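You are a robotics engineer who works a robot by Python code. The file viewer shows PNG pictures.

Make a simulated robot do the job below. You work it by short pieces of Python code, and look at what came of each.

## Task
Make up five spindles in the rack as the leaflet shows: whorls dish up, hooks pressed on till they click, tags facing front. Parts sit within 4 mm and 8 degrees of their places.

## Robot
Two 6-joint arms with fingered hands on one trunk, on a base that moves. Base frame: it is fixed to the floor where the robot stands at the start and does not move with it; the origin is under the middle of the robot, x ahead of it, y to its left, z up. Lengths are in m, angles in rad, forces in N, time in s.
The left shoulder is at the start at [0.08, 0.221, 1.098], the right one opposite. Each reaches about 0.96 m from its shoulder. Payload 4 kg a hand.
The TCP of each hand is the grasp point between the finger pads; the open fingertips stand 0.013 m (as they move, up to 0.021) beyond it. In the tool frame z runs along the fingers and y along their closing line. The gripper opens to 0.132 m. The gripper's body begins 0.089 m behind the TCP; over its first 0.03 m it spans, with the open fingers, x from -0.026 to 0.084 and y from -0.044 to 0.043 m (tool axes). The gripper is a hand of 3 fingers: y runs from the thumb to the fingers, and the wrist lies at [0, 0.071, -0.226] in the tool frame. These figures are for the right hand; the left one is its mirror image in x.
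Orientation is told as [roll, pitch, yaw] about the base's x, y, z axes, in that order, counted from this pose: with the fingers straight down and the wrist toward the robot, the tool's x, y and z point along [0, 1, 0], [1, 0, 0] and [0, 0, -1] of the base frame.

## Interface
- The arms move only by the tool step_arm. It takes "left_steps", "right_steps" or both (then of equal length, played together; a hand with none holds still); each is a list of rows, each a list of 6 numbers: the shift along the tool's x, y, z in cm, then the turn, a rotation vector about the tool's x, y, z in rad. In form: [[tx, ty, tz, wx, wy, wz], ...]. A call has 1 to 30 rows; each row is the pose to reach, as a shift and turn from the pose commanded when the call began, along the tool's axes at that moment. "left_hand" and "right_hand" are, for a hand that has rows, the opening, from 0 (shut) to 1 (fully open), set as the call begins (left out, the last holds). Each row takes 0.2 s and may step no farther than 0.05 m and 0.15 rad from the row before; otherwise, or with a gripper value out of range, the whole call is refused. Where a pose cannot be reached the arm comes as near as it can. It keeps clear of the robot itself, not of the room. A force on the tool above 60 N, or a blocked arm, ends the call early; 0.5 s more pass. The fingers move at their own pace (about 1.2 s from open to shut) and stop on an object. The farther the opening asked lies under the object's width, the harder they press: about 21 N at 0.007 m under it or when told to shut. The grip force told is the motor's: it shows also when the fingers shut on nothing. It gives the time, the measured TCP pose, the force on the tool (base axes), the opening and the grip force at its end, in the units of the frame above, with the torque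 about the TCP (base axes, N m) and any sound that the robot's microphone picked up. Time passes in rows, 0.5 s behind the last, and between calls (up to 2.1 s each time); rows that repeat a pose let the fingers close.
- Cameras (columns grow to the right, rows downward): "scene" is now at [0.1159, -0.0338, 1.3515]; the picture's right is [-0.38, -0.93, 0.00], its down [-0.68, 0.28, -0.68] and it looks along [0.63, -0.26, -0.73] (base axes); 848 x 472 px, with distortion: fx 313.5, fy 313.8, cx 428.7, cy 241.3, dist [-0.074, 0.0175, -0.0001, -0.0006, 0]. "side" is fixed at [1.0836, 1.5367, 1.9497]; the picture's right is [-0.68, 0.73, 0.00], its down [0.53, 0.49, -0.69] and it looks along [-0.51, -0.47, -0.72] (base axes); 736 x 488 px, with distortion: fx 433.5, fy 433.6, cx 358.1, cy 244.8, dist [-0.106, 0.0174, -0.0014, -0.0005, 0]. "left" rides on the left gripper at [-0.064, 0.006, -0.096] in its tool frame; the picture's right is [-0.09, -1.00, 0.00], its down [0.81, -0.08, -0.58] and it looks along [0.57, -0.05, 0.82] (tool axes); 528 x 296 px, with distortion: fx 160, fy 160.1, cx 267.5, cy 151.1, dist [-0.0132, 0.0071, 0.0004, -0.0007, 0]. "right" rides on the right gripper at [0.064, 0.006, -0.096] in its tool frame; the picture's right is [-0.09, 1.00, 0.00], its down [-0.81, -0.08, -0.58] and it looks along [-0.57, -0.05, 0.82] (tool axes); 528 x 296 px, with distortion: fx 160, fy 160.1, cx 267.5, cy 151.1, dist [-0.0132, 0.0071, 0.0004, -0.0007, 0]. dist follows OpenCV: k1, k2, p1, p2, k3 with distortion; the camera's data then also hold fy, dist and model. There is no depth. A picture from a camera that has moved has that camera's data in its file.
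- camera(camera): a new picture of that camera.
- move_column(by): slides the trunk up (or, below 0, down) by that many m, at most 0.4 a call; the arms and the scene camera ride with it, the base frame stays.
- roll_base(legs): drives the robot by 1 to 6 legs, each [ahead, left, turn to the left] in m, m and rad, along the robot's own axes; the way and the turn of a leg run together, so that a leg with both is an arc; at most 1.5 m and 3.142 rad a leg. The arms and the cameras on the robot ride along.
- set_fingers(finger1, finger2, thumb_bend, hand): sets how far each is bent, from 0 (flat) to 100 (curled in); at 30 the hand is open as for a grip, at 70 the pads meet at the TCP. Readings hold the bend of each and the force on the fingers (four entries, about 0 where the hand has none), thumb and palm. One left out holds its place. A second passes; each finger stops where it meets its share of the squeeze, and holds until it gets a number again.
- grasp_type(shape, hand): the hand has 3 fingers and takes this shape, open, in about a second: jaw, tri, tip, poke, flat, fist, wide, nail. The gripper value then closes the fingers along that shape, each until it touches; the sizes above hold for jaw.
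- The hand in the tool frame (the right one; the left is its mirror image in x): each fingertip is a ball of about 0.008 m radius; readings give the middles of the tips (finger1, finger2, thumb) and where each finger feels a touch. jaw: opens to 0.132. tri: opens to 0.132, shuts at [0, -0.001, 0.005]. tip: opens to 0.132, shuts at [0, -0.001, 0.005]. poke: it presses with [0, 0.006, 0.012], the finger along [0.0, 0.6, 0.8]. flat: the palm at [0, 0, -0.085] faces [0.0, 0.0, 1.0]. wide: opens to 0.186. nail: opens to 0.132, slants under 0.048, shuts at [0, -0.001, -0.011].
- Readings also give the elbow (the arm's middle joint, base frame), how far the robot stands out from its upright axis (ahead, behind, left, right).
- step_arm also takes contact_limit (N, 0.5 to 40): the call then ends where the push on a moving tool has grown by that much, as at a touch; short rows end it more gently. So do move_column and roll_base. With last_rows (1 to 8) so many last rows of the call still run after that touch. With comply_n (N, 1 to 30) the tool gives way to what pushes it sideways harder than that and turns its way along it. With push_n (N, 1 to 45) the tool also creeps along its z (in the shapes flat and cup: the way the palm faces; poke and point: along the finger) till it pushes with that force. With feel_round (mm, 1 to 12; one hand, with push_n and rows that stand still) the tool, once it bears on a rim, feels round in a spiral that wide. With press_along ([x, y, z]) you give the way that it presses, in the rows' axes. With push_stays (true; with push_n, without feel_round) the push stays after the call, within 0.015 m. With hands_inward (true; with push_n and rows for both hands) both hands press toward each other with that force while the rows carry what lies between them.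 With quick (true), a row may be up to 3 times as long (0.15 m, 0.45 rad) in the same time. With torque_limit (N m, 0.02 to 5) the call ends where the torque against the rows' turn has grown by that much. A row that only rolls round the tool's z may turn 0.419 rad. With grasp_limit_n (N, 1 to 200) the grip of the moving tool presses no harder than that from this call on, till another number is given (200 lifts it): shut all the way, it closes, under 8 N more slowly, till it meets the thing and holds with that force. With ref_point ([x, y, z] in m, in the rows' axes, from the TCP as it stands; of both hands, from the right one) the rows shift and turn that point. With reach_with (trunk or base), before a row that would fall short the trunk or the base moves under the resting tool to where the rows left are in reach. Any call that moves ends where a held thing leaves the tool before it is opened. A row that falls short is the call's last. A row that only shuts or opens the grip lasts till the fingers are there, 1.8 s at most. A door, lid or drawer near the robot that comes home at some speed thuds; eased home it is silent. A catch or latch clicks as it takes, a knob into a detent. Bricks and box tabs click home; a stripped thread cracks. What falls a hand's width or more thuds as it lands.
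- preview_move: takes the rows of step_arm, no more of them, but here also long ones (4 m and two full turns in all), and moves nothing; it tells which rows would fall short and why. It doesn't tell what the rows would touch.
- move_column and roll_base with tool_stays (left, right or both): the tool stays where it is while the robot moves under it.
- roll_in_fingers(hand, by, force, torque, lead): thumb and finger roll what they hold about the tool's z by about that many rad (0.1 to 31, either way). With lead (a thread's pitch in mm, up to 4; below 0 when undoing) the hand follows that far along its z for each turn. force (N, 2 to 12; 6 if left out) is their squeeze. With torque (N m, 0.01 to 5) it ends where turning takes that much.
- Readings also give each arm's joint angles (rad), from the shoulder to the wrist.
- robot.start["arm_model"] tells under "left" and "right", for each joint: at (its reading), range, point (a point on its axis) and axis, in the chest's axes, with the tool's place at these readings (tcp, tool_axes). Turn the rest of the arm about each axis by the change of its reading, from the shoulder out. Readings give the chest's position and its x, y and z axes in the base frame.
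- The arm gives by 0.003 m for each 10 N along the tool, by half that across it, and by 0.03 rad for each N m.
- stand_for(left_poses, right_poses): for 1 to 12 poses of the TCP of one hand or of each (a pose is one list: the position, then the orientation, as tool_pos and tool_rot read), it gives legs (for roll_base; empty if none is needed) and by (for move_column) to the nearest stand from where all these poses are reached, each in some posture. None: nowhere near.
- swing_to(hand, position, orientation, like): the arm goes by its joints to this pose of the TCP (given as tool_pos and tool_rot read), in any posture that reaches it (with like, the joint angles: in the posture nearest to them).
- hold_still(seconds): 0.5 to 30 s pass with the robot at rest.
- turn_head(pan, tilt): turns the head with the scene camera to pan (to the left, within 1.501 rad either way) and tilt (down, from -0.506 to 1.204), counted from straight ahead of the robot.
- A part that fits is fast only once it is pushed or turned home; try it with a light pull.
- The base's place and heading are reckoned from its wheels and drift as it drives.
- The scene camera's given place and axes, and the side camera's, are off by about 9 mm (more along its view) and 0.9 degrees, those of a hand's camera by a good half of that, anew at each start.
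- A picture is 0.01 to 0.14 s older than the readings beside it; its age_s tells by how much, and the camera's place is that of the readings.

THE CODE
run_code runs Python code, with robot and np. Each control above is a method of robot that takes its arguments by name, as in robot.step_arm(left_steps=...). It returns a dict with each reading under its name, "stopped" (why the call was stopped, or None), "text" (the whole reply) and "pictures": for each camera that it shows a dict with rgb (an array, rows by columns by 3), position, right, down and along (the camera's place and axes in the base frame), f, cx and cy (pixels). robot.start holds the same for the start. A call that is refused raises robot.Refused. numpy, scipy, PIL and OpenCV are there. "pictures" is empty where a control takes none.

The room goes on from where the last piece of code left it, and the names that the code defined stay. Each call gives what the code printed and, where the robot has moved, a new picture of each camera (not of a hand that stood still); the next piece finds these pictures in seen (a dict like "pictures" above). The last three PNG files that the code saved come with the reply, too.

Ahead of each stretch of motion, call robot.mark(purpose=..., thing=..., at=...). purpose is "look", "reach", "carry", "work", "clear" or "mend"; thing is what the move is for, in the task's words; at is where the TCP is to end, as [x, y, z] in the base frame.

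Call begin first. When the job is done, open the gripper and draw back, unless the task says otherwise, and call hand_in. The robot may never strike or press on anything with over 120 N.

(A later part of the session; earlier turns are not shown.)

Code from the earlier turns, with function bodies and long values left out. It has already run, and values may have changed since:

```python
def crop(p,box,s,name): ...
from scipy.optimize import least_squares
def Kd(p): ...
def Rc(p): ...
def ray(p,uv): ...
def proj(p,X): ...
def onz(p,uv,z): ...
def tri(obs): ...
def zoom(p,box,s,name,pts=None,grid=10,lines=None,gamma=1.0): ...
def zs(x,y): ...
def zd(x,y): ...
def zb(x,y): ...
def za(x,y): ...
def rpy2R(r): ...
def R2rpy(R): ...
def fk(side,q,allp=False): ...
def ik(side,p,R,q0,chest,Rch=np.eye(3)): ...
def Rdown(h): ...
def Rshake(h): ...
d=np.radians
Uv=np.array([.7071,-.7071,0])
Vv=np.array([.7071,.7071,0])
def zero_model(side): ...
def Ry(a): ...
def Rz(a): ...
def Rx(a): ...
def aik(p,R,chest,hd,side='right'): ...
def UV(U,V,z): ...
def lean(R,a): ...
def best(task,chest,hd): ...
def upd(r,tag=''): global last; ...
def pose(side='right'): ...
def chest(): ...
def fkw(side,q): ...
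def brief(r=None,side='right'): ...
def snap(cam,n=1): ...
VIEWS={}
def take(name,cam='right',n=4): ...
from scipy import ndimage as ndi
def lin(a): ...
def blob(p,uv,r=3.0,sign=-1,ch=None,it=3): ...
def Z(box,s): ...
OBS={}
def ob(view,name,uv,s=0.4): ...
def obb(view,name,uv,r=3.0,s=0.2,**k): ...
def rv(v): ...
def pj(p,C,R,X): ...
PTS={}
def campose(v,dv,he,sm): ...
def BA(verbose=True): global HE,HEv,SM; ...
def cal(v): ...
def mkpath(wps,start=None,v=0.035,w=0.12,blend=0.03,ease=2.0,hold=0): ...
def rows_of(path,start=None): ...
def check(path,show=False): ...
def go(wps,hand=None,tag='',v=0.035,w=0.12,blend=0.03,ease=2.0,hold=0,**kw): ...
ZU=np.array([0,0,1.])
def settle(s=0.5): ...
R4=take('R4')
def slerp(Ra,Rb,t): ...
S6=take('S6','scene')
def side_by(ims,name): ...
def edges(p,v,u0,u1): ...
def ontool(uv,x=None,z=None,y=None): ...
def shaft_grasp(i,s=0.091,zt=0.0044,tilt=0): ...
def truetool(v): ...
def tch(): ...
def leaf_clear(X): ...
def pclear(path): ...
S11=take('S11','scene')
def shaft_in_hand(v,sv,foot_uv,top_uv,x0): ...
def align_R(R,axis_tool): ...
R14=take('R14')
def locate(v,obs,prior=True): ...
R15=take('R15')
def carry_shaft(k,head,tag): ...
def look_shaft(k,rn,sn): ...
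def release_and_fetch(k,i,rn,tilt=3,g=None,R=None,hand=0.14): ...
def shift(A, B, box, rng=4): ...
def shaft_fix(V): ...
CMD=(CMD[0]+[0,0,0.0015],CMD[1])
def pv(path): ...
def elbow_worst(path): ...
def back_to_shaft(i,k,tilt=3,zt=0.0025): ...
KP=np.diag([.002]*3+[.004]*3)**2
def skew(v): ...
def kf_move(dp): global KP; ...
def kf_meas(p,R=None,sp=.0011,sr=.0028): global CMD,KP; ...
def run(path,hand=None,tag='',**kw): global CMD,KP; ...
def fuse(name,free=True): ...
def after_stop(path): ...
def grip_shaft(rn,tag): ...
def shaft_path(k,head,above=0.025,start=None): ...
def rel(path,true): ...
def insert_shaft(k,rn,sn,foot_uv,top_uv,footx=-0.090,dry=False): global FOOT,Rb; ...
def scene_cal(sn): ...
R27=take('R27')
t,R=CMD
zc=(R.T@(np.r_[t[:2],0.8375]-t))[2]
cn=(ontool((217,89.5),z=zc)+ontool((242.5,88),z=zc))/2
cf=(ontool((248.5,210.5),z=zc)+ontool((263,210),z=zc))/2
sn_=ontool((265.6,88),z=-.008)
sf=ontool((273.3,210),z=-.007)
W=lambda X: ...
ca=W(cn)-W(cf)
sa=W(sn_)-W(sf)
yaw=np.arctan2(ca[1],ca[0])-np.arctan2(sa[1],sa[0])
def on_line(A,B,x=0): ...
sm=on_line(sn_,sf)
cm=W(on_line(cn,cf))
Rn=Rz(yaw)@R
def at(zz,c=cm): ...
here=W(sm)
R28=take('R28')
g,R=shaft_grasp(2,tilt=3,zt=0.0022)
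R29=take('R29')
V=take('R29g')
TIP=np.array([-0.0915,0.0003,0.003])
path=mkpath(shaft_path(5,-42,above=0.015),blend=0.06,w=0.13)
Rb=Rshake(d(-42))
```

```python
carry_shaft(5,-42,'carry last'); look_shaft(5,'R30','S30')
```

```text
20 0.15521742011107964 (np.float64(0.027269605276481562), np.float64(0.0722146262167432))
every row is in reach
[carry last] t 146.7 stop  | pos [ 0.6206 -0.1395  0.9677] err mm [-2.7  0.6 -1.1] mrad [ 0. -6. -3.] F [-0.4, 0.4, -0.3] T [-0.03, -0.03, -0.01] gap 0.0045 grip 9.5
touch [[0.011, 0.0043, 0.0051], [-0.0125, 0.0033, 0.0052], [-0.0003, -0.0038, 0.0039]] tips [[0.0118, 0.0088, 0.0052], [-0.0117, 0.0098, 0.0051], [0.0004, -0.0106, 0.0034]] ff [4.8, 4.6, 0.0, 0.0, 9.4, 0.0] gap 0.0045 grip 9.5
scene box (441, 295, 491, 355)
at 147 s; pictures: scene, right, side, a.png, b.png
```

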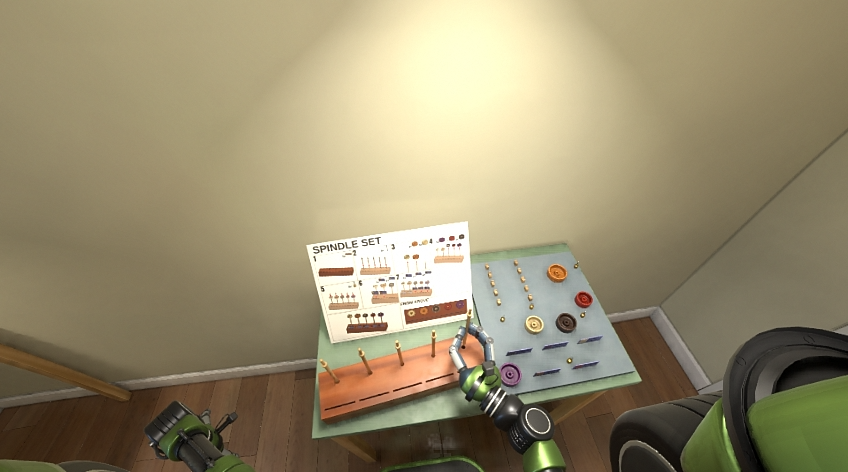

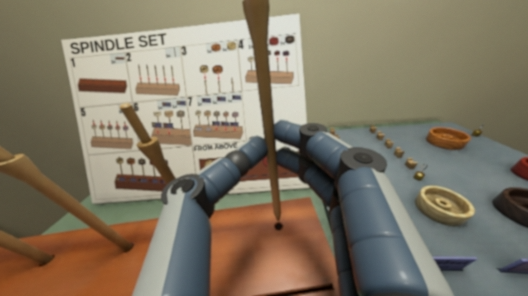

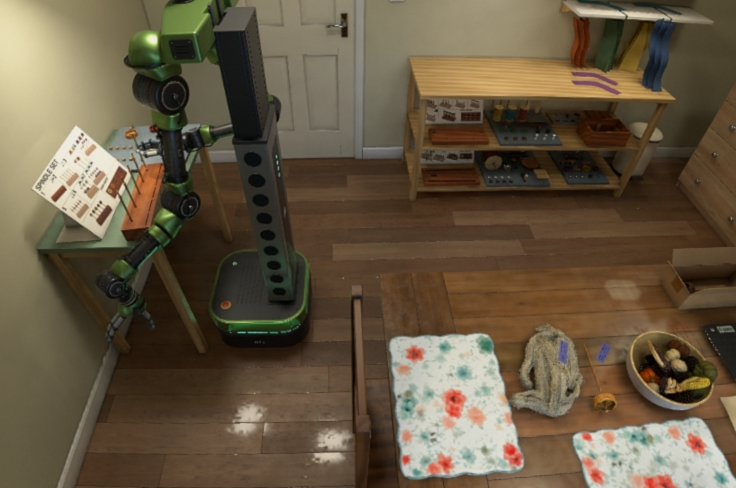

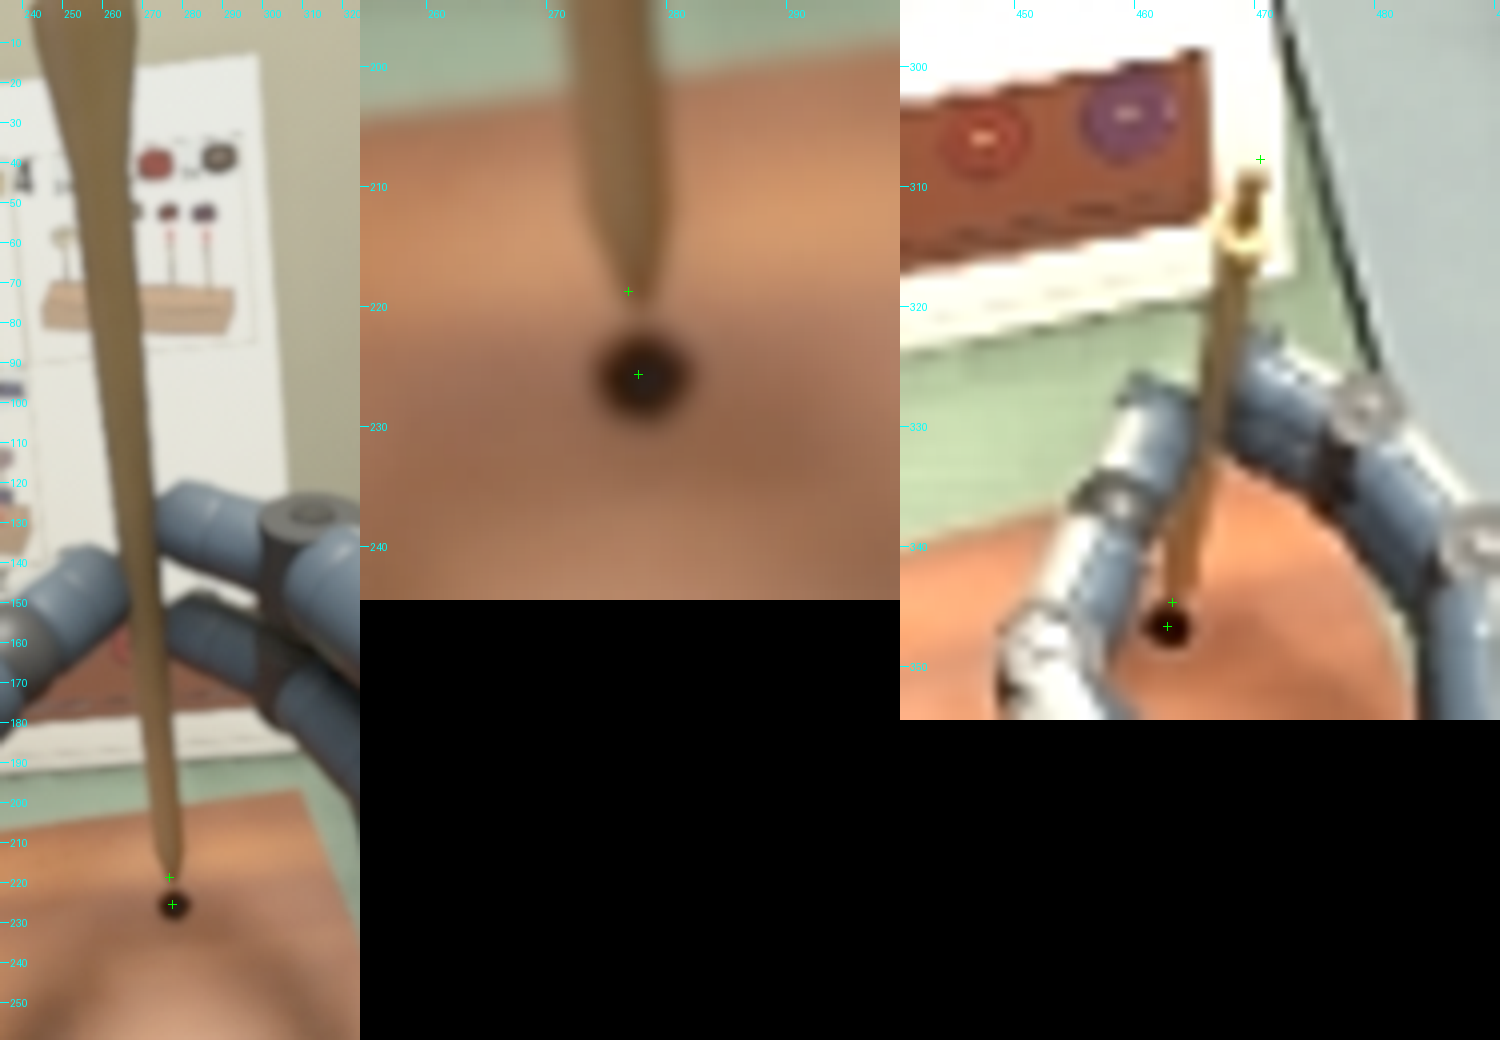

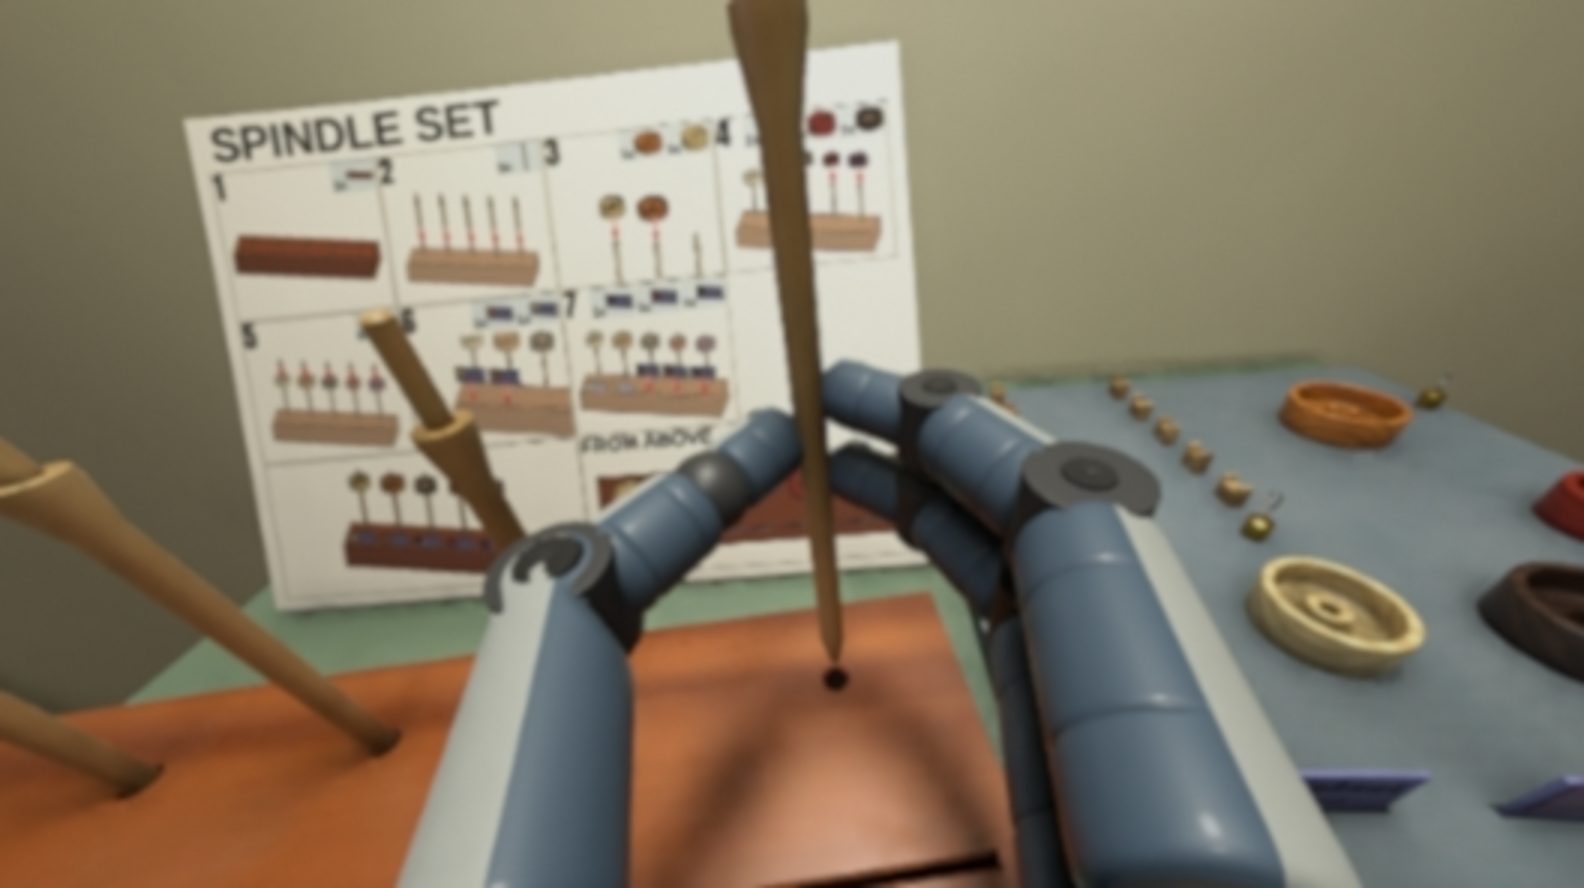

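```python
insert_shaft(5,'R30','S30',(277.2,219.2),Z((441,295),12)(1253-900,162),footx=-0.092)
```

```text
res [[-0.0, -0.0]] true-cmd mm [0.4 0.1 0.1] mrad [ 0.  -0.1  0. ]
hole [-0.1059  0.0008  0.0032] foot [-0.092   0.0006  0.0028] top [ 0.103  -0.0008  0.0027]
[insert 5] t 150.8 stop stopped in row 18 (right hand): the force on the tool change | pos [ 0.6227 -0.1418  0.904 ] err mm [-0.2 -1.1  4.8] mrad [-5. -2. -2.] F [-1.6, 1.0, 2.6] T [0.0, -0.02, -0.01] gap 0.0037 grip 10.0
touch [[0.0121, 0.0037, 0.0045], [-0.0108, 0.003, 0.0039], [-0.0002, -0.0043, 0.0041]] tips [[0.0118, 0.0088, 0.0052], [-0.0119, 0.0084, 0.0046], [-0.0006, -0.0105, 0.0043]] ff [4.6, 4.7, 0.0, 0.1, 9.4, 0.0] gap 0.0037 grip 10.0
depth 0.05030711529827425
at 151 s; pictures: scene, right, side, a.png
```

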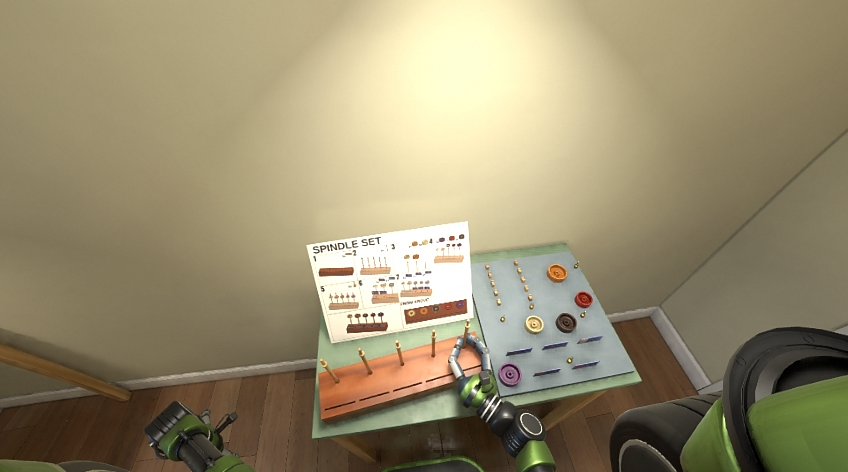

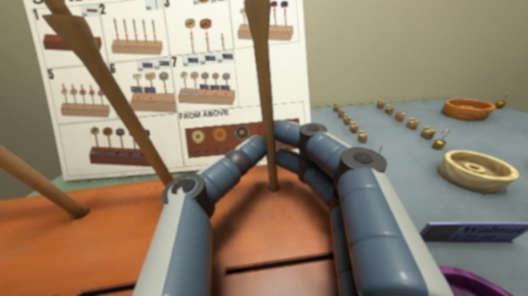

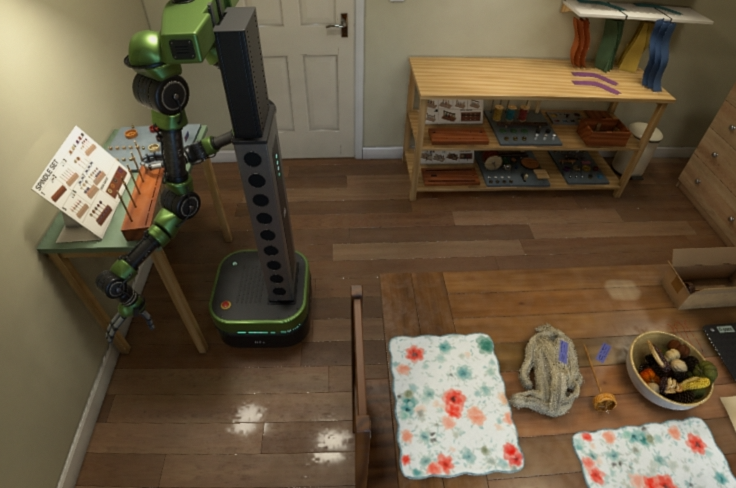

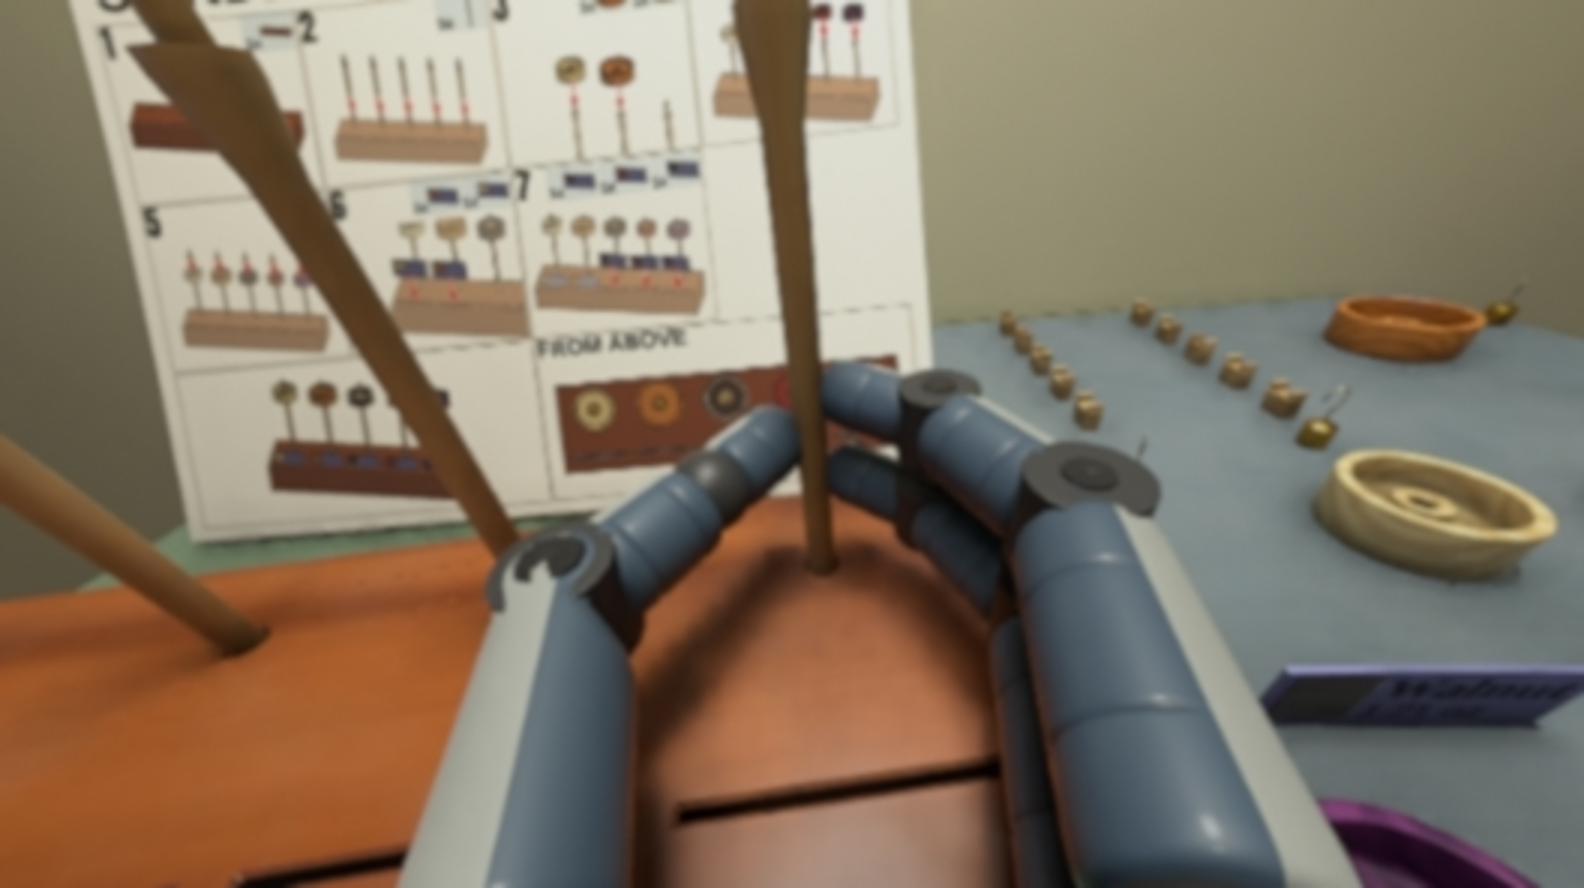

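```python
ZMAT=0.818
def cyl_sil(p,c,axisR,r0,z0,r1,z1,n=48):
    a=np.linspace(0,2*np.pi,n,endpoint=False); u=np.c_[np.cos(a),np.sin(a),np.zeros(n)]
    P=np.r_[c+(u*r0+[0,0,z0])@axisR.T,c+(u*r1+[0,0,z1])@axisR.T]; uv=pj(p,p['position'],Rc(p),P)
    return P,uv
from scipy.spatial import ConvexHull
def edge_search(img,uv,nrm,rng=3.0):
    t=np.arange(-rng-1,rng+1.01,0.25); Q=uv[:,None,:]+t[None,:,None]*nrm[:,None,:]; tg=np.c_[-nrm[:,1],nrm[:,0]]
    S=sum(np.stack([ndi.map_coordinates(img[...,c],[Q[...,1]+k*tg[:,1:2],Q[...,0]+k*tg[:,0:1]],order=1,mode='nearest') for c in range(3)],-1) for k in (-1,0,1))/3
    G=np.linalg.norm(S[:,8:]-S[:,:-8],axis=2); tt=t[4:-4]; j=G.argmax(1); out=[]
    for i in range(len(uv)):
        w=np.clip(G[i]-0.7*G[i,j[i]],0,None)*(np.abs(tt-tt[j[i]])<=1.5); out.append((w*tt).sum()/max(w.sum(),1e-9))
    return np.array(out),G.max(1)
def fit_whorl(views,c0,r=0.026,h=0.021,free=(0,1,2,3,4),show=None,rng=3,rb=None,minG=18):
    x=np.array([c0[0],c0[1],r,h,rb or r])
    for it in range(4):
        data=[]
        for v in views:
            p=cal(v); img=p['rgb'].astype(float); P,uv=cyl_sil(p,np.r_[x[:2],ZMAT],np.eye(3),x[4],0,x[2],x[3])
            H=ConvexHull(uv).vertices; U=uv[H]; tg=np.roll(U,-1,0)-np.roll(U,1,0); nr=np.c_[tg[:,1],-tg[:,0]]; nr/=np.linalg.norm(nr,axis=1)[:,None]
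            ok=(U[:,0]>5)&(U[:,0]<img.shape[1]-5)&(U[:,1]>5)&(U[:,1]<img.shape[0]-5)
            off,G=edge_search(img,U,nr,rng if it<2 else 1.5); ok&=G>minG
            data.append((p,H[ok],U[ok]+off[ok,None]*nr[ok],nr[ok]))
        def f(y):
            xx=x.copy(); xx[list(free)]=y; o=[]
            for p,H,T,nr in data: o.append(((cyl_sil(p,np.r_[xx[:2],ZMAT],np.eye(3),xx[4],0,xx[2],xx[3])[1][H]-T)*nr).sum(1))
            return np.concatenate(o)
        s=least_squares(f,x[list(free)],x_scale=.001,loss='cauchy',f_scale=.5); x[list(free)]=s.x
    print('whorl',x,'UV',round(np.r_[x[:2],0]@Uv,4),round(np.r_[x[:2],0]@Vv,4),'med res',np.round(np.median(np.abs(s.fun)),2),len(s.fun))
    return x
WH={}
WH['M']=fit_whorl(['R2','R3','R4','R5','R6','R7','S1','S11','S0'],PTS['wM'])
WH['P']=fit_whorl(['R2','R3','R1','S1','S11','S0'],PTS['wP'],r=.029)
WH['W']=fit_whorl(['R2','S1','S11','S0'],PTS['wW'],r=.029)
WH['C']=fit_whorl(['S1','S11','R30','R30i','D0'],PTS['wC'],r=.029)
WH['R']=fit_whorl(['S11','S6','D0','S30'],PTS['wR'],r=.024,free=(0,1,2,4),h=WH['M'][3])
for n in 'MPWCR': print(n,PTS['w'+n])
def wl(p,x): 
    P,uv=cyl_sil(p,np.r_[x[:2],ZMAT],np.eye(3),x[4],0,x[2],x[3]); return [np.r_[uv[:48],uv[:1]],np.r_[uv[48:],uv[48:49]]]
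side_by([zoom(R4,(355,40,505,155),5,None,lines=wl(cal('R4'),WH['M']),gamma=.7),zoom(VIEWS['R30i'],(430,85,528,200),6,None,lines=wl(cal('R30i'),WH['M'])+wl(cal('R30i'),WH['C']))],'a.png')
zoom(S11,(490,255,610,390),8,'b.png',lines=sum([wl(cal('S11'),WH[n]) for n in WH],[]))
```

```text
whorl [ 0.5048 -0.3312  0.0249  0.0212  0.0244] UV 0.5911 0.1228 med res 0.3 426
whorl [ 0.493  -0.1654  0.0242  0.0213  0.0276] UV 0.4655 0.2316 med res 0.19 282
whorl [ 0.4314 -0.3946  0.0259  0.0209  0.0265] UV 0.5841 0.026 med res 0.14 177
whorl [ 0.5249 -0.545   0.027   0.019   0.0297] UV 0.7565 -0.0142 med res 0.21 250
whorl [ 0.4178 -0.5004  0.0217  0.0212  0.0229] UV 0.6493 -0.0584 med res 0.13 200
M [ 0.5048 -0.3319  0.8336]
P [ 0.493  -0.1656  0.8337]
W [ 0.432  -0.3943  0.8334]
C [ 0.5248 -0.5433  0.8343]
R [ 0.4184 -0.4988  0.8359]
at 151 s; pictures: a.png, b.png
```

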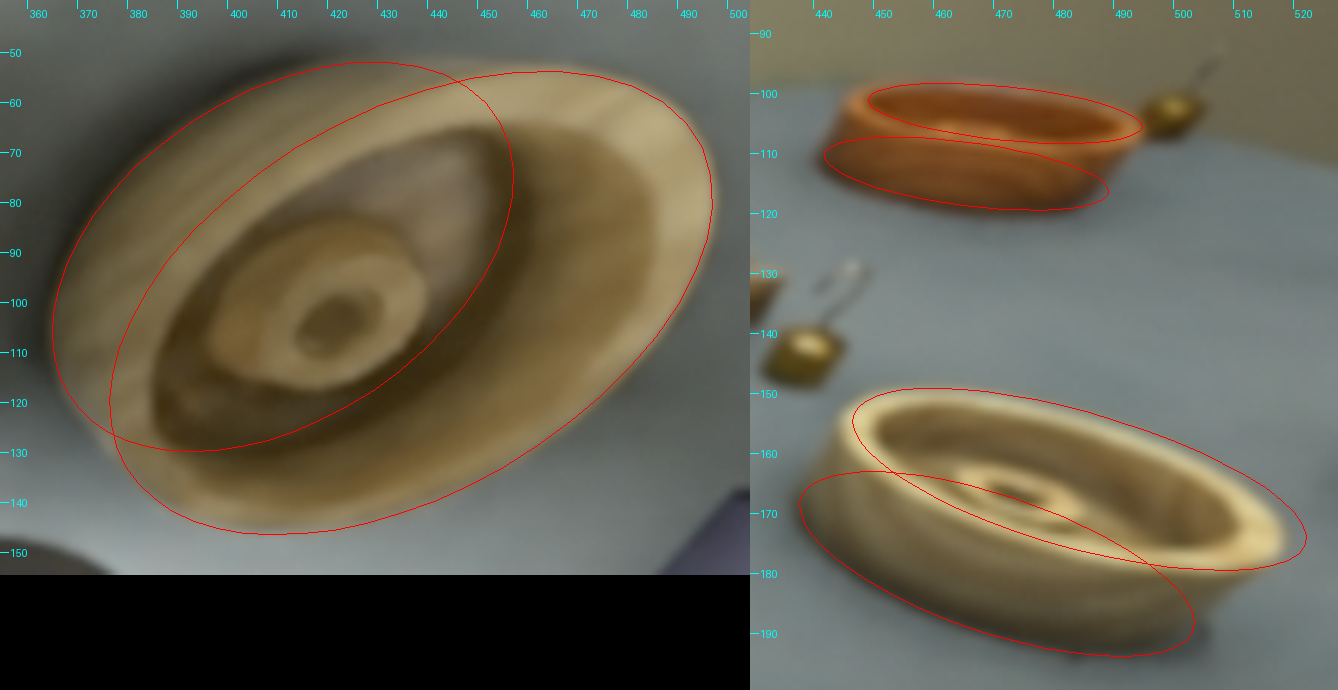

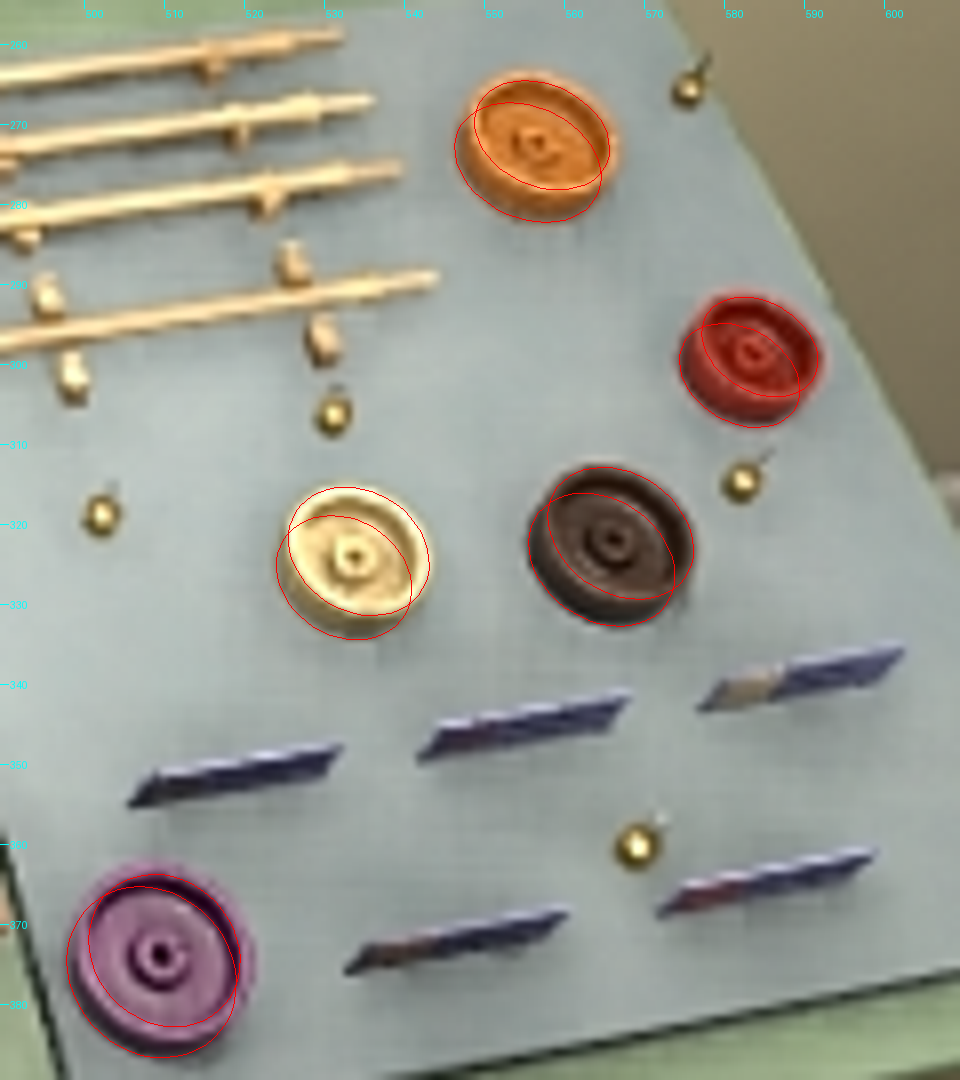

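```python
for n,r in dict(M=.0245,C=.0295,W=.0265,R=.0228,P=.0278).items(): WH[n]=np.array([PTS['w'+n][0],PTS['w'+n][1],r,.0205,r])
WH['R'][:2]=[0.4182,-0.5]
S31=take('S31','scene')
z=Z((0,0),3)
tops={('R16',1):z(493,259),('R18',1):z(254,277),('R18',2):z(476,270),('R20',2):z(202,297),('R20',3):z(437,292),('R30',4):z(377,319)}
ims=[]
for (v,k),uv in tops.items():
    c=blob(VIEWS[v],uv,6,sign=1,ch=(1,.3,-.8)); tops[(v,k)]=c
    ims.append(zoom(VIEWS[v],(int(uv[0])-12,int(uv[1])-10,int(uv[0])+12,int(uv[1])+14),10,None,pts=[uv,c],grid=5))
side_by(ims,'a.png')
ims=[]
for k in range(1,6):
    uv=proj(cal('S31'),PTS['h%d'%k]+[0,0,.145]); ims.append(zoom(S31,(int(uv[0])-8,int(uv[1])-7,int(uv[0])+10,int(uv[1])+13),16,None,pts=[uv],grid=5))
side_by(ims,'b.png')
```

```text
at 151 s; pictures: a.png, b.png
```

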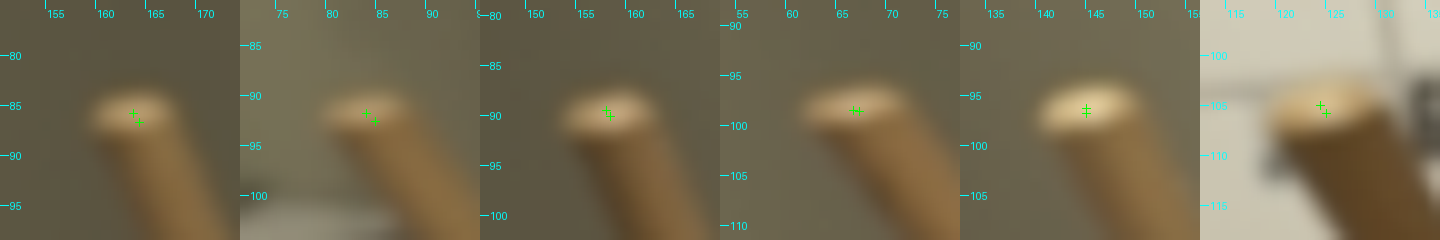

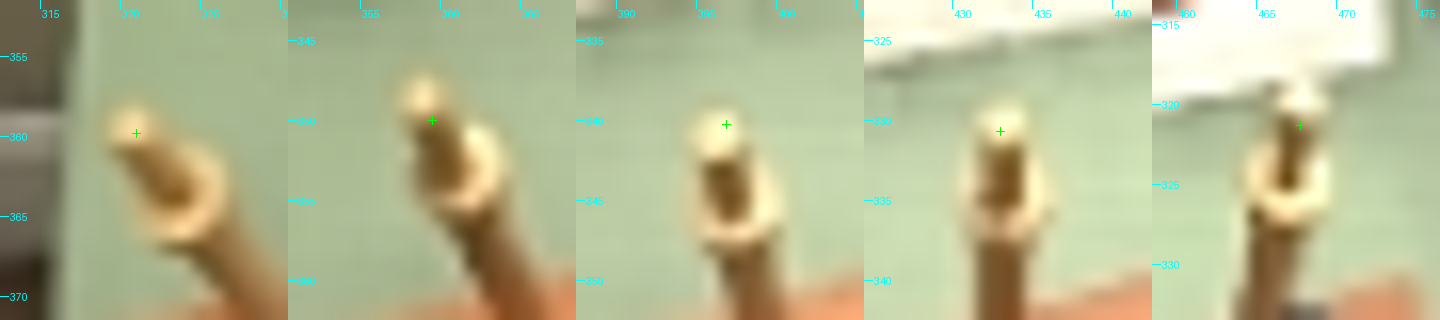

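```python
for (v,k),uv in {('R16',1):(163.6,85.8),('R18',1):(83.9,91.6),('R18',2):(158.0,89.5),('R20',2):(66.7,98.2),('R20',3):(145.0,96.4),('R30',4):(124.6,105.1)}.items(): ob(v,'T%d'%k,uv,.3)
for k,uv in {1:(320.7,359.3),2:(358.9,348.5),3:(396.3,340.8),4:(433.1,330.2)}.items(): ob('S31','T%d'%k,uv,.25)
for n,r in (('wP',2),('wM',1.6),('wW',1.6),('wC',1.5),('wR',1.6)): obb('S31',n,proj(cal('S31'),PTS[n]),r,s=.3)
for n in ('k1','k2','k3','k4','k5'): ob('S31',n,OBS[('S11',n)][0]+shift(S11,S31,tuple(np.r_[OBS[('S11',n)][0]-5,OBS[('S11',n)][0]+6].astype(int))))
for n in ('l1L','l1R','l2L','l2R','l3L','l3R','l4L'): ob('S31',n,OBS[('S6',n)][0]+shift(S6,S31,tuple(np.r_[OBS[('S6',n)][0]-4,OBS[('S6',n)][0]+5].astype(int))),.4)
z=Z((0,0),3)
for v,o in {'R16':{'l2L':(660,811),'rFL':(415,758)},'R18':{'l2L':(305,703),'l3L':(668,836),'h5':(1423,828),'rFL':(232,746)},'R20':{'l2L':(95,737),'l2R':(237,759),'l3L':(262,768),'l4L':(690,856),'k1':(1400,663)},'R30':{'rBR':(931,594),'wM':(1332,607),'k2':(1259,526),'k5':(1431,396)}}.items():
    for n,q in o.items(): print(v,n,np.round(z(*q)-proj(cal(v),PTS[n]),1),end='; '); ob(v,n,z(*q),.8)
print()
import time; t0=time.time(); BA(1); print(time.time()-t0)
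for k in range(1,5): print(k,PTS['T%d'%k],1000*(PTS['T%d'%k]-PTS['h%d'%k]))
```

```text
R16 l2L [0.8 0.9]; R16 rFL [0.1 0.8]; R18 l2L [-51.  -18.9]; R18 l3L [ 1.3 -0.4]; R18 h5 [-1.2 -0.4]; R18 rFL [0.7 0.4]; R20 l2L [-53.8  -9.2]; R20 l2R [-62.4 -13.7]; R20 l3L [-62.1 -12.3]; R20 l4L [ 2.1 -0.1]; R20 k1 [-0.7 -0.5]; R30 rBR [0.2 0.3]; R30 wM [ 0.1 -1.2]; R30 k2 [-0.2 -1. ]; R30 k5 [-1.2 -1.6]; 
cost 733.9578138257763 749 HE [-0.9039 -1.9785  2.8292  2.603   2.3766 -2.9587] sd [0.51   0.4435 0.4799 1.4686 1.7034 1.3466]
SM [  1.8733  -0.157  -15.4376  -3.9448 -16.9385  -7.4211]
D0 [-15.   19.8   8.3   1.4  -0.2  16.3] rms 0.25 []
R1 [ 0.   0.2  0.2  0.  -0.2  0.3] rms 0.15 []
R11 [-0.4  0.3 -0.1  0.1  0.2 -0. ] rms 0.31 []
R14 [-0.3  0.2  0.6 -0.  -0.1 -0.2] rms 0.39 []
R16 [ 0.2 -0.1 -0.8  1.2  0.4 -0.6] rms 0.79 [('l2L', array([-2. , -0.7]))]
R18 [ 0.3 -0.4  0.1 -0.8 -0.2  0.4] rms 14.25 [('l2L', array([50.1, 18.2]))]
R2 [ 0.2  0.4  0.1 -0.1 -0.3  0.6] rms 0.23 []
R20 [ 0.2  0.   0.4 -1.4 -0.8  1.5] rms 25.78 [('l2L', array([52.5,  8.4])), ('l2R', array([61.1, 12.8])), ('l3L', array([61.4, 11.5])), ('l4L', array([-2.2, -0.3]))]
R3 [-0.1 -0.4 -0.1 -0.1 -0.  -0.1] rms 0.16 []
R30 [ 0.2  0.3 -0.2  0.6 -0.5 -1.1] rms 0.41 []
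R4 [-0.5 -0.2 -0.  -0.3  0.1 -0. ] rms 0.18 []
R5 [ 0.3 -0.2 -0.5  0.2  0.1 -0.2] rms 0.25 []
R6 [-0.   0.3  0.9 -1.4 -0.7  1.2] rms 0.31 []
R7 [-0.1  0.1 -0.7  1.1  0.5 -0.4] rms 0.41 []
S0 [ 6.3 -4.7 -0.6 -0.8 -0.5 12.8] rms 0.19 []
S1 [ 0.1 -0.5  0.4  1.   0.1  0.4] rms 0.26 []
S11 [ 0.1 -0.4 -0.3  0.3 -0.1 -0. ] rms 0.11 []
S2 [-0.3 -0.2  0.2  0.1 -0.1  0.7] rms 0.17 []
S31 [-0.1  0.7  0.4 -0.2 -0.2 -0. ] rms 0.14 []
S6 [-0.2  0.8  0.5  0.2  0.1 -0.3] rms 0.12 []
9.587297677993774
1 [0.821  0.1227 1.0084] [  1.0272   1.2811 145.933 ]
2 [0.7748 0.0548 1.008 ] [  3.6118  -0.6697 145.5993]
3 [ 0.7228 -0.0078  1.0079] [  0.3148   2.5923 145.5162]
4 [ 0.6743 -0.0767  1.0087] [  0.5619  -0.4805 146.3401]
at 151 s; pictures: none, as the robot has not moved
```

```python
for v,a,b in (('R18','l2L','l1L'),('R20','l2L','l1L'),('R20','l2R','l1R'),('R20','l3L','l2L')): OBS[(v,b)]=OBS.pop((v,a))
for (v,n) in list(OBS):
    if n[0]=='l' and v[0]=='R': OBS[(v,n)]=(OBS[(v,n)][0],1.2)
BA(0)
for k in range(1,5): print(k,PTS['T%d'%k],1000*(PTS['T%d'%k]-PTS['h%d'%k]))
# tags on the mat
z1=Z((480,175),7); z2=Z((470,240),7)
TG={}
tagobs={'W':dict(bl=(253,809),tl=(275,786),tr=(440,758)),'P':dict(bl=(503,772),tl=(524,742),tr=(690,714)),'M':dict(bl=(751,726),tl=(775,697),tr=(932,673)),'C':dict(bl=(442,957),tl=(463,933),tr=(638,904)),'R':dict(bl=(715,906),tl=(740,880),tr=(905,851))}
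for n,o in tagobs.items():
    s=cal('S11'); bl=onz(s,z2(*o['bl']),ZMAT); tr=onz(s,z2(*o['tr']),0.8437); TG[n]=(bl,tr); print(n,np.round([bl@Uv,bl@Vv,tr@Uv,tr@Vv],4))
def hand_spheres(gap):
    a=np.clip((gap-0.02)/0.112,-0.2,1); ty=gap/2+0.007; S=[]
    def link(p,q,r0,r1,n=4):
        for t in np.linspace(0,1,n): S.append(np.r_[np.array(p)*(1-t)+np.array(q)*t,r0*(1-t)+r1*t])
    for x in (0.012,-0.012):
        tip=[x,ty,0.005]; dip=[x,ty+0.017-0.012*a,-0.006-0.009*a]; pip=[x,0.046+0.025*a,-0.042]; mcp=[x,0.028,-0.092]
        link(tip,dip,.008,.0105); link(dip,pip,.0105,.0145); link(pip,mcp,.0145,.013)
    tip=[0,-ty,0.004]; dip=[0,-ty-0.011+0.009*a,-0.014-.002*a]; pip=[0,-0.046-0.024*a,-0.045]; mcp=[0,-0.025,-0.092]
    link(tip,dip,.0085,.0095); link(dip,pip,.0095,.0145); link(pip,mcp,.0145,.013)
    for y in (-.018,.018): S.append([0,y,-0.112,.028])
    S.append([0,0,-0.125,.036]); S.append([0,.012,-.155,.04]); S.append([0,.035,-.185,.04]); S.append([0,.0707,-.2256,.055]); S.append([.068,.006,-.103,.022])
    return np.array(S)
def d_cyl(P,c,r,z0,z1):
    dr=np.hypot(P[:,0]-c[0],P[:,1]-c[1])-r; dz=np.maximum(z0-P[:,2],P[:,2]-z1)
    return np.where((dr>0)&(dz>0),np.hypot(dr,dz),np.maximum(dr,dz))
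def d_plate(P,a,b,z0,z1,th=.0012):
    e=(b-a)[:2]; t=np.clip((P[:,:2]-a[:2])@e/(e@e),0,1); dr=np.linalg.norm(P[:,:2]-a[:2]-t[:,None]*e,axis=1)-th; dz=np.maximum(z0-P[:,2],P[:,2]-z1)
    return np.where((dr>0)&(dz>0),np.hypot(dr,dz),np.maximum(dr,dz))
OBST={}
for n in WH: OBST['w'+n]=(d_cyl,WH[n][:2].copy(),WH[n][2],ZMAT,ZMAT+.0205)
for i in range(1,6):
    OBST['k%d'%i]=(d_cyl,PTS['k%d'%i][:2].copy(),.0075,ZMAT,ZMAT+.034)
    OBST['S%d'%i]=(d_cyl,PTS['h%d'%i][:2].copy(),.007,.86,1.009)
    for V_ in (.107,.207): OBST['c%d%d'%(i,V_*10)]=(d_cyl,UV(.680+.0338*(i-1),V_,0)[:2],.008,ZMAT,.838)
for n in TG: OBST['t'+n]=(d_plate,TG[n][0],TG[n][1],ZMAT,.8437)
rc=(PTS['rFL']+PTS['rBR'])/2; rv_=(PTS['h1']-PTS['h5']); rv_[2]=0; rv_/=np.linalg.norm(rv_); ru_=np.cross(rv_,ZU)
def d_rack(P):
    Q=np.abs(np.c_[(P-rc)@ru_,(P-rc)@rv_])-[.0545,.2095]; Q=np.c_[Q,P[:,2]-.8625]; return np.linalg.norm(np.maximum(Q,0),axis=1)+np.minimum(Q.max(1),0)
OBST['rack']=(d_rack,)
OBST['leaf']=(lambda P:np.array([leaf_clear(x) for x in P]),)
OBST['wall']=(lambda P:0.895-P@Uv,)
def clearance(p,R,gap,skip=(),extra=None,arm=True):
    S=hand_spheres(gap)
    if extra is not None: S=np.r_[S,extra]
    P=p+S[:,:3]@R.T; r=S[:,3]
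    if arm:
        c,h=chest(); o=aik(p,R,c+[0,0,DCOL],h)
        if o:
            o=o[0]; L=np.linspace(o['E'],o['W'],8); P=np.r_[P,L]; r=np.r_[r,[.07,.055,.05,.045,.045,.05,.055,.055]]
    out=[((f[0](P,*f[1:])-r).min(),n) for n,f in OBST.items() if n not in skip]
    return min(out)
DCOL=0
c,hh=chest()
for col in (0.0,0.06,0.1):
  DCOL=col; print('col',col)
  for n in 'MCWRP':
    row=[]
    for hd in (-30,-15,0,15,30,45,60,75):
        p=np.r_[WH[n][:2],.837]; R=Rdown(d(hd)); m,o=best([(p,R)],c+[0,0,col],hh); cl=clearance(p,R,2*WH[n][2]+.012,skip=('w'+n,))
        row.append('%d:%.2f/%d%s'%(hd,m,cl[0]*1000,cl[1]))
    print(' ',n,' '.join(row))
  for k in range(1,6):
    row=[]
    for hd in (-15,0,10,20,30,45,60,75,90):
        R=Rdown(d(hd)); m=min(best([(np.r_[PTS['h%d'%k][:2],zz],R)],c+[0,0,col],hh)[0] for zz in (1.0,1.06)); row.append('%d:%.2f'%(hd,m))
    print(' ',k,' '.join(row))
DCOL=0
```

```text
1 [0.821  0.1224 1.0093] [  0.0955   1.0313 147.6081]
2 [0.7748 0.0546 1.0091] [  2.7305  -0.8816 147.4054]
3 [ 0.7227 -0.0079  1.0089] [ -0.4308   2.577  147.2834]
4 [ 0.6745 -0.0768  1.009 ] [  0.1273  -0.4497 147.2955]
W [0.5205 0.2238 0.5206 0.1541]
P [0.5205 0.1212 0.523  0.0503]
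M [ 0.5237  0.0145  0.5243 -0.0539]
C [0.455  0.1688 0.4556 0.0991]
R [ 0.4574  0.0583  0.4587 -0.0099]
col 0.0
  M -30:0.59/8tP -15:0.59/9tP 0:0.44/14tP 15:0.28/11wW 30:0.12/9wW 45:-0.03/10wW 60:-0.16/9wW 75:-0.27/15k2
  C -30:0.72/27wR -15:0.63/27wR 0:0.51/28wR 15:0.35/28k5 30:0.10/15k5 45:-9.00/8k5 60:-9.00/10k5 75:-9.00/8k5
  W -30:0.64/1tM -15:0.49/-1tM 0:0.33/3tM 15:0.18/12tM 30:0.03/4k4 45:-0.10/-4k4 60:-0.22/-1k4 75:-0.30/-5k4
  R -30:0.69/4k4 -15:0.55/14k4 0:0.40/24k4 15:0.27/34k4 30:0.14/40k4 45:0.04/32k4 60:-0.04/22k4 75:-0.09/12k4
  P -30:0.35/12tW -15:0.37/20rack 0:0.40/9rack 15:0.38/0tC 30:0.20/-5rack 45:0.04/-2rack 60:-0.11/4tC 75:-0.25/6tW
  1 -15:-9.00 0:-9.00 10:-0.13 20:0.01 30:0.15 45:0.22 60:0.14 75:0.03 90:-0.09
  2 -15:-9.00 0:-9.00 10:-0.03 20:0.10 30:0.18 45:0.11 60:0.02 75:-0.09 90:-0.21
  3 -15:-9.00 0:-0.05 10:0.08 20:0.14 30:0.10 45:0.01 60:-0.09 75:-0.21 90:-0.34
  4 -15:-0.10 0:0.09 10:0.11 20:0.06 30:0.00 45:-0.10 60:-0.21 75:-0.33 90:-0.46
  5 -15:0.07 0:0.08 10:0.03 20:-0.03 30:-0.10 45:-0.21 60:-0.33 75:-0.45 90:-0.59
col 0.06
  M -30:0.67/8tP -15:0.74/9tP 0:0.57/14tP 15:0.41/11wW 30:0.25/9wW 45:0.11/10wW 60:-0.02/9wW 75:-0.12/15k2
  C -30:0.47/27wR -15:0.34/27wR 0:0.12/28wR 15:-9.00/28k5 30:-9.00/15k5 45:-9.00/8k5 60:-9.00/10k5 75:-9.00/8k5
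  W -30:0.79/1tM -15:0.63/-1tM 0:0.47/3tM 15:0.31/12tM 30:0.17/4k4 45:0.05/-4k4 60:-0.06/-1k4 75:-0.13/-5k4
  R -30:0.82/4k4 -15:0.69/14k4 0:0.55/24k4 15:0.42/34k4 30:0.32/40k4 45:0.21/32k4 60:-0.08/22k4 75:-9.00/12k4
  P -30:0.48/12tW -15:0.55/20rack 0:0.57/9rack 15:0.52/0tC 30:0.34/-5rack 45:0.17/-2rack 60:0.03/4tC 75:-0.10/6tW
  1 -15:-9.00 0:-9.00 10:-0.13 20:0.03 30:0.19 45:0.36 60:0.26 75:0.15 90:0.01
  2 -15:-9.00 0:-9.00 10:-0.01 20:0.14 30:0.29 45:0.26 60:0.15 75:0.02 90:-0.11
  3 -15:-9.00 0:-0.03 10:0.13 20:0.28 30:0.26 45:0.16 60:0.03 75:-0.10 90:-0.24
  4 -15:-0.08 0:0.15 10:0.23 20:0.24 30:0.17 45:0.04 60:-0.09 75:-0.23 90:-0.37
  5 -15:0.12 0:0.19 10:0.21 20:0.13 30:0.05 45:-0.08 60:-0.22 75:-0.37 90:-0.51
col 0.1
  M -30:0.73/8tP -15:0.83/9tP 0:0.67/14tP 15:0.50/11wW 30:0.35/9wW 45:0.21/10wW 60:0.09/9wW 75:-0.00/15k2
  C -30:0.18/27wR -15:-9.00/27wR 0:-9.00/28wR 15:-9.00/28k5 30:-9.00/15k5 45:-9.00/8k5 60:-9.00/10k5 75:-9.00/8k5
  W -30:0.89/1tM -15:0.72/-1tM 0:0.56/3tM 15:0.41/12tM 30:0.27/4k4 45:0.16/-4k4 60:0.06/-1k4 75:-0.00/-5k4
  R -30:0.65/4k4 -15:0.55/14k4 0:0.43/24k4 15:0.26/34k4 30:-0.10/40k4 45:-9.00/32k4 60:-9.00/22k4 75:-9.00/12k4
  P -30:0.53/12tW -15:0.68/20rack 0:0.70/9rack 15:0.60/0tC 30:0.42/-5rack 45:0.26/-2rack 60:0.12/4tC 75:0.00/6tW
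  1 -15:-9.00 0:-9.00 10:-0.13 20:0.05 30:0.22 45:0.46 60:0.35 75:0.23 90:0.09
  2 -15:-9.00 0:-9.00 10:-0.00 20:0.17 30:0.33 45:0.36 60:0.24 75:0.10 90:-0.04
  3 -15:-9.00 0:-0.01 10:0.16 20:0.32 30:0.38 45:0.26 60:0.12 75:-0.02 90:-0.17
  4 -15:-0.08 0:0.18 10:0.29 20:0.32 30:0.27 45:0.14 60:-0.01 75:-0.16 90:-0.30
  5 -15:0.15 0:0.26 10:0.28 20:0.24 30:0.15 45:0.00 60:-0.15 75:-0.29 90:-0.44
at 151 s; pictures: none, as the robot has not moved
```

```python
def pathclear(path,gap,skip=(),extra=None):
    cl=[clearance(p,R,gap,skip,extra) for p,R in path]; i=int(np.argmin([c[0] for c in cl])); return round(cl[i][0],4),cl[i][1],i
def column(by):
    global CMD,KP
    r=upd(robot.move_column(by=by),'column'); CMD=(CMD[0]+[0,0,by],CMD[1]); KP+=np.diag([.001]*3+[.002]*3)**2; p,R=pose(); print('column',r['stopped'],r['chest position'],np.round(1000*(p-CMD[0]),1)); kf_meas(p,R)
p0,Ra=CMD; w0=p0-Ra[:,2]*0.035+[0,0,0.004]
robot.mark(purpose='clear',thing='shaft in hole 5',at=w0.tolist())
run([CMD]*2+mkpath([(w0,Ra)],ease=1),hand=0.14,tag='release')
ZW=0.8365
gM=np.r_[WH['M'][:2],ZW]; RM=Rdown(d(8))
robot.mark(purpose='reach',thing='maple whorl',at=gM.tolist())
column(0.06)
p0,Ra=CMD
path=mkpath([(UV(.535,.22,.95),slerp(Ra,RM,.4)),(gM+[0,0,.06],RM),(gM+[0,0,.028],RM)],blend=.04,w=.13)
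print(len(path),check(path),elbow_worst(path),pathclear(path[:4],.035),pathclear(path[4:],.064,skip=('wM',)),pv(path))
```

```text
[release] t 153.2 stop  | pos [ 0.5972 -0.1191  0.9106] err mm [ 0.3 -1.9  2.6] mrad [-4. -0. -2.] F [-0.2, 0.1, 0.9] T [0.02, -0.04, 0.0] gap 0.0181 grip 0.0
column None [0.4254, 0.251, 1.4565] [-0.  -0.9 -1. ]
16 0.36746814472488776 0.07752647504088445 (np.float64(0.0122), 'S5', 1) (np.float64(0.0294), 'wW', 11) right hand would fall short: row 2, 3, 4, 5, 6, 7, 8, 9, 10, 11, 12, 13, 14, 15, 16 (row 2: the arm would meet the robot's body; short by 0.003 m and
at 154 s; pictures: scene, right, left, side
```

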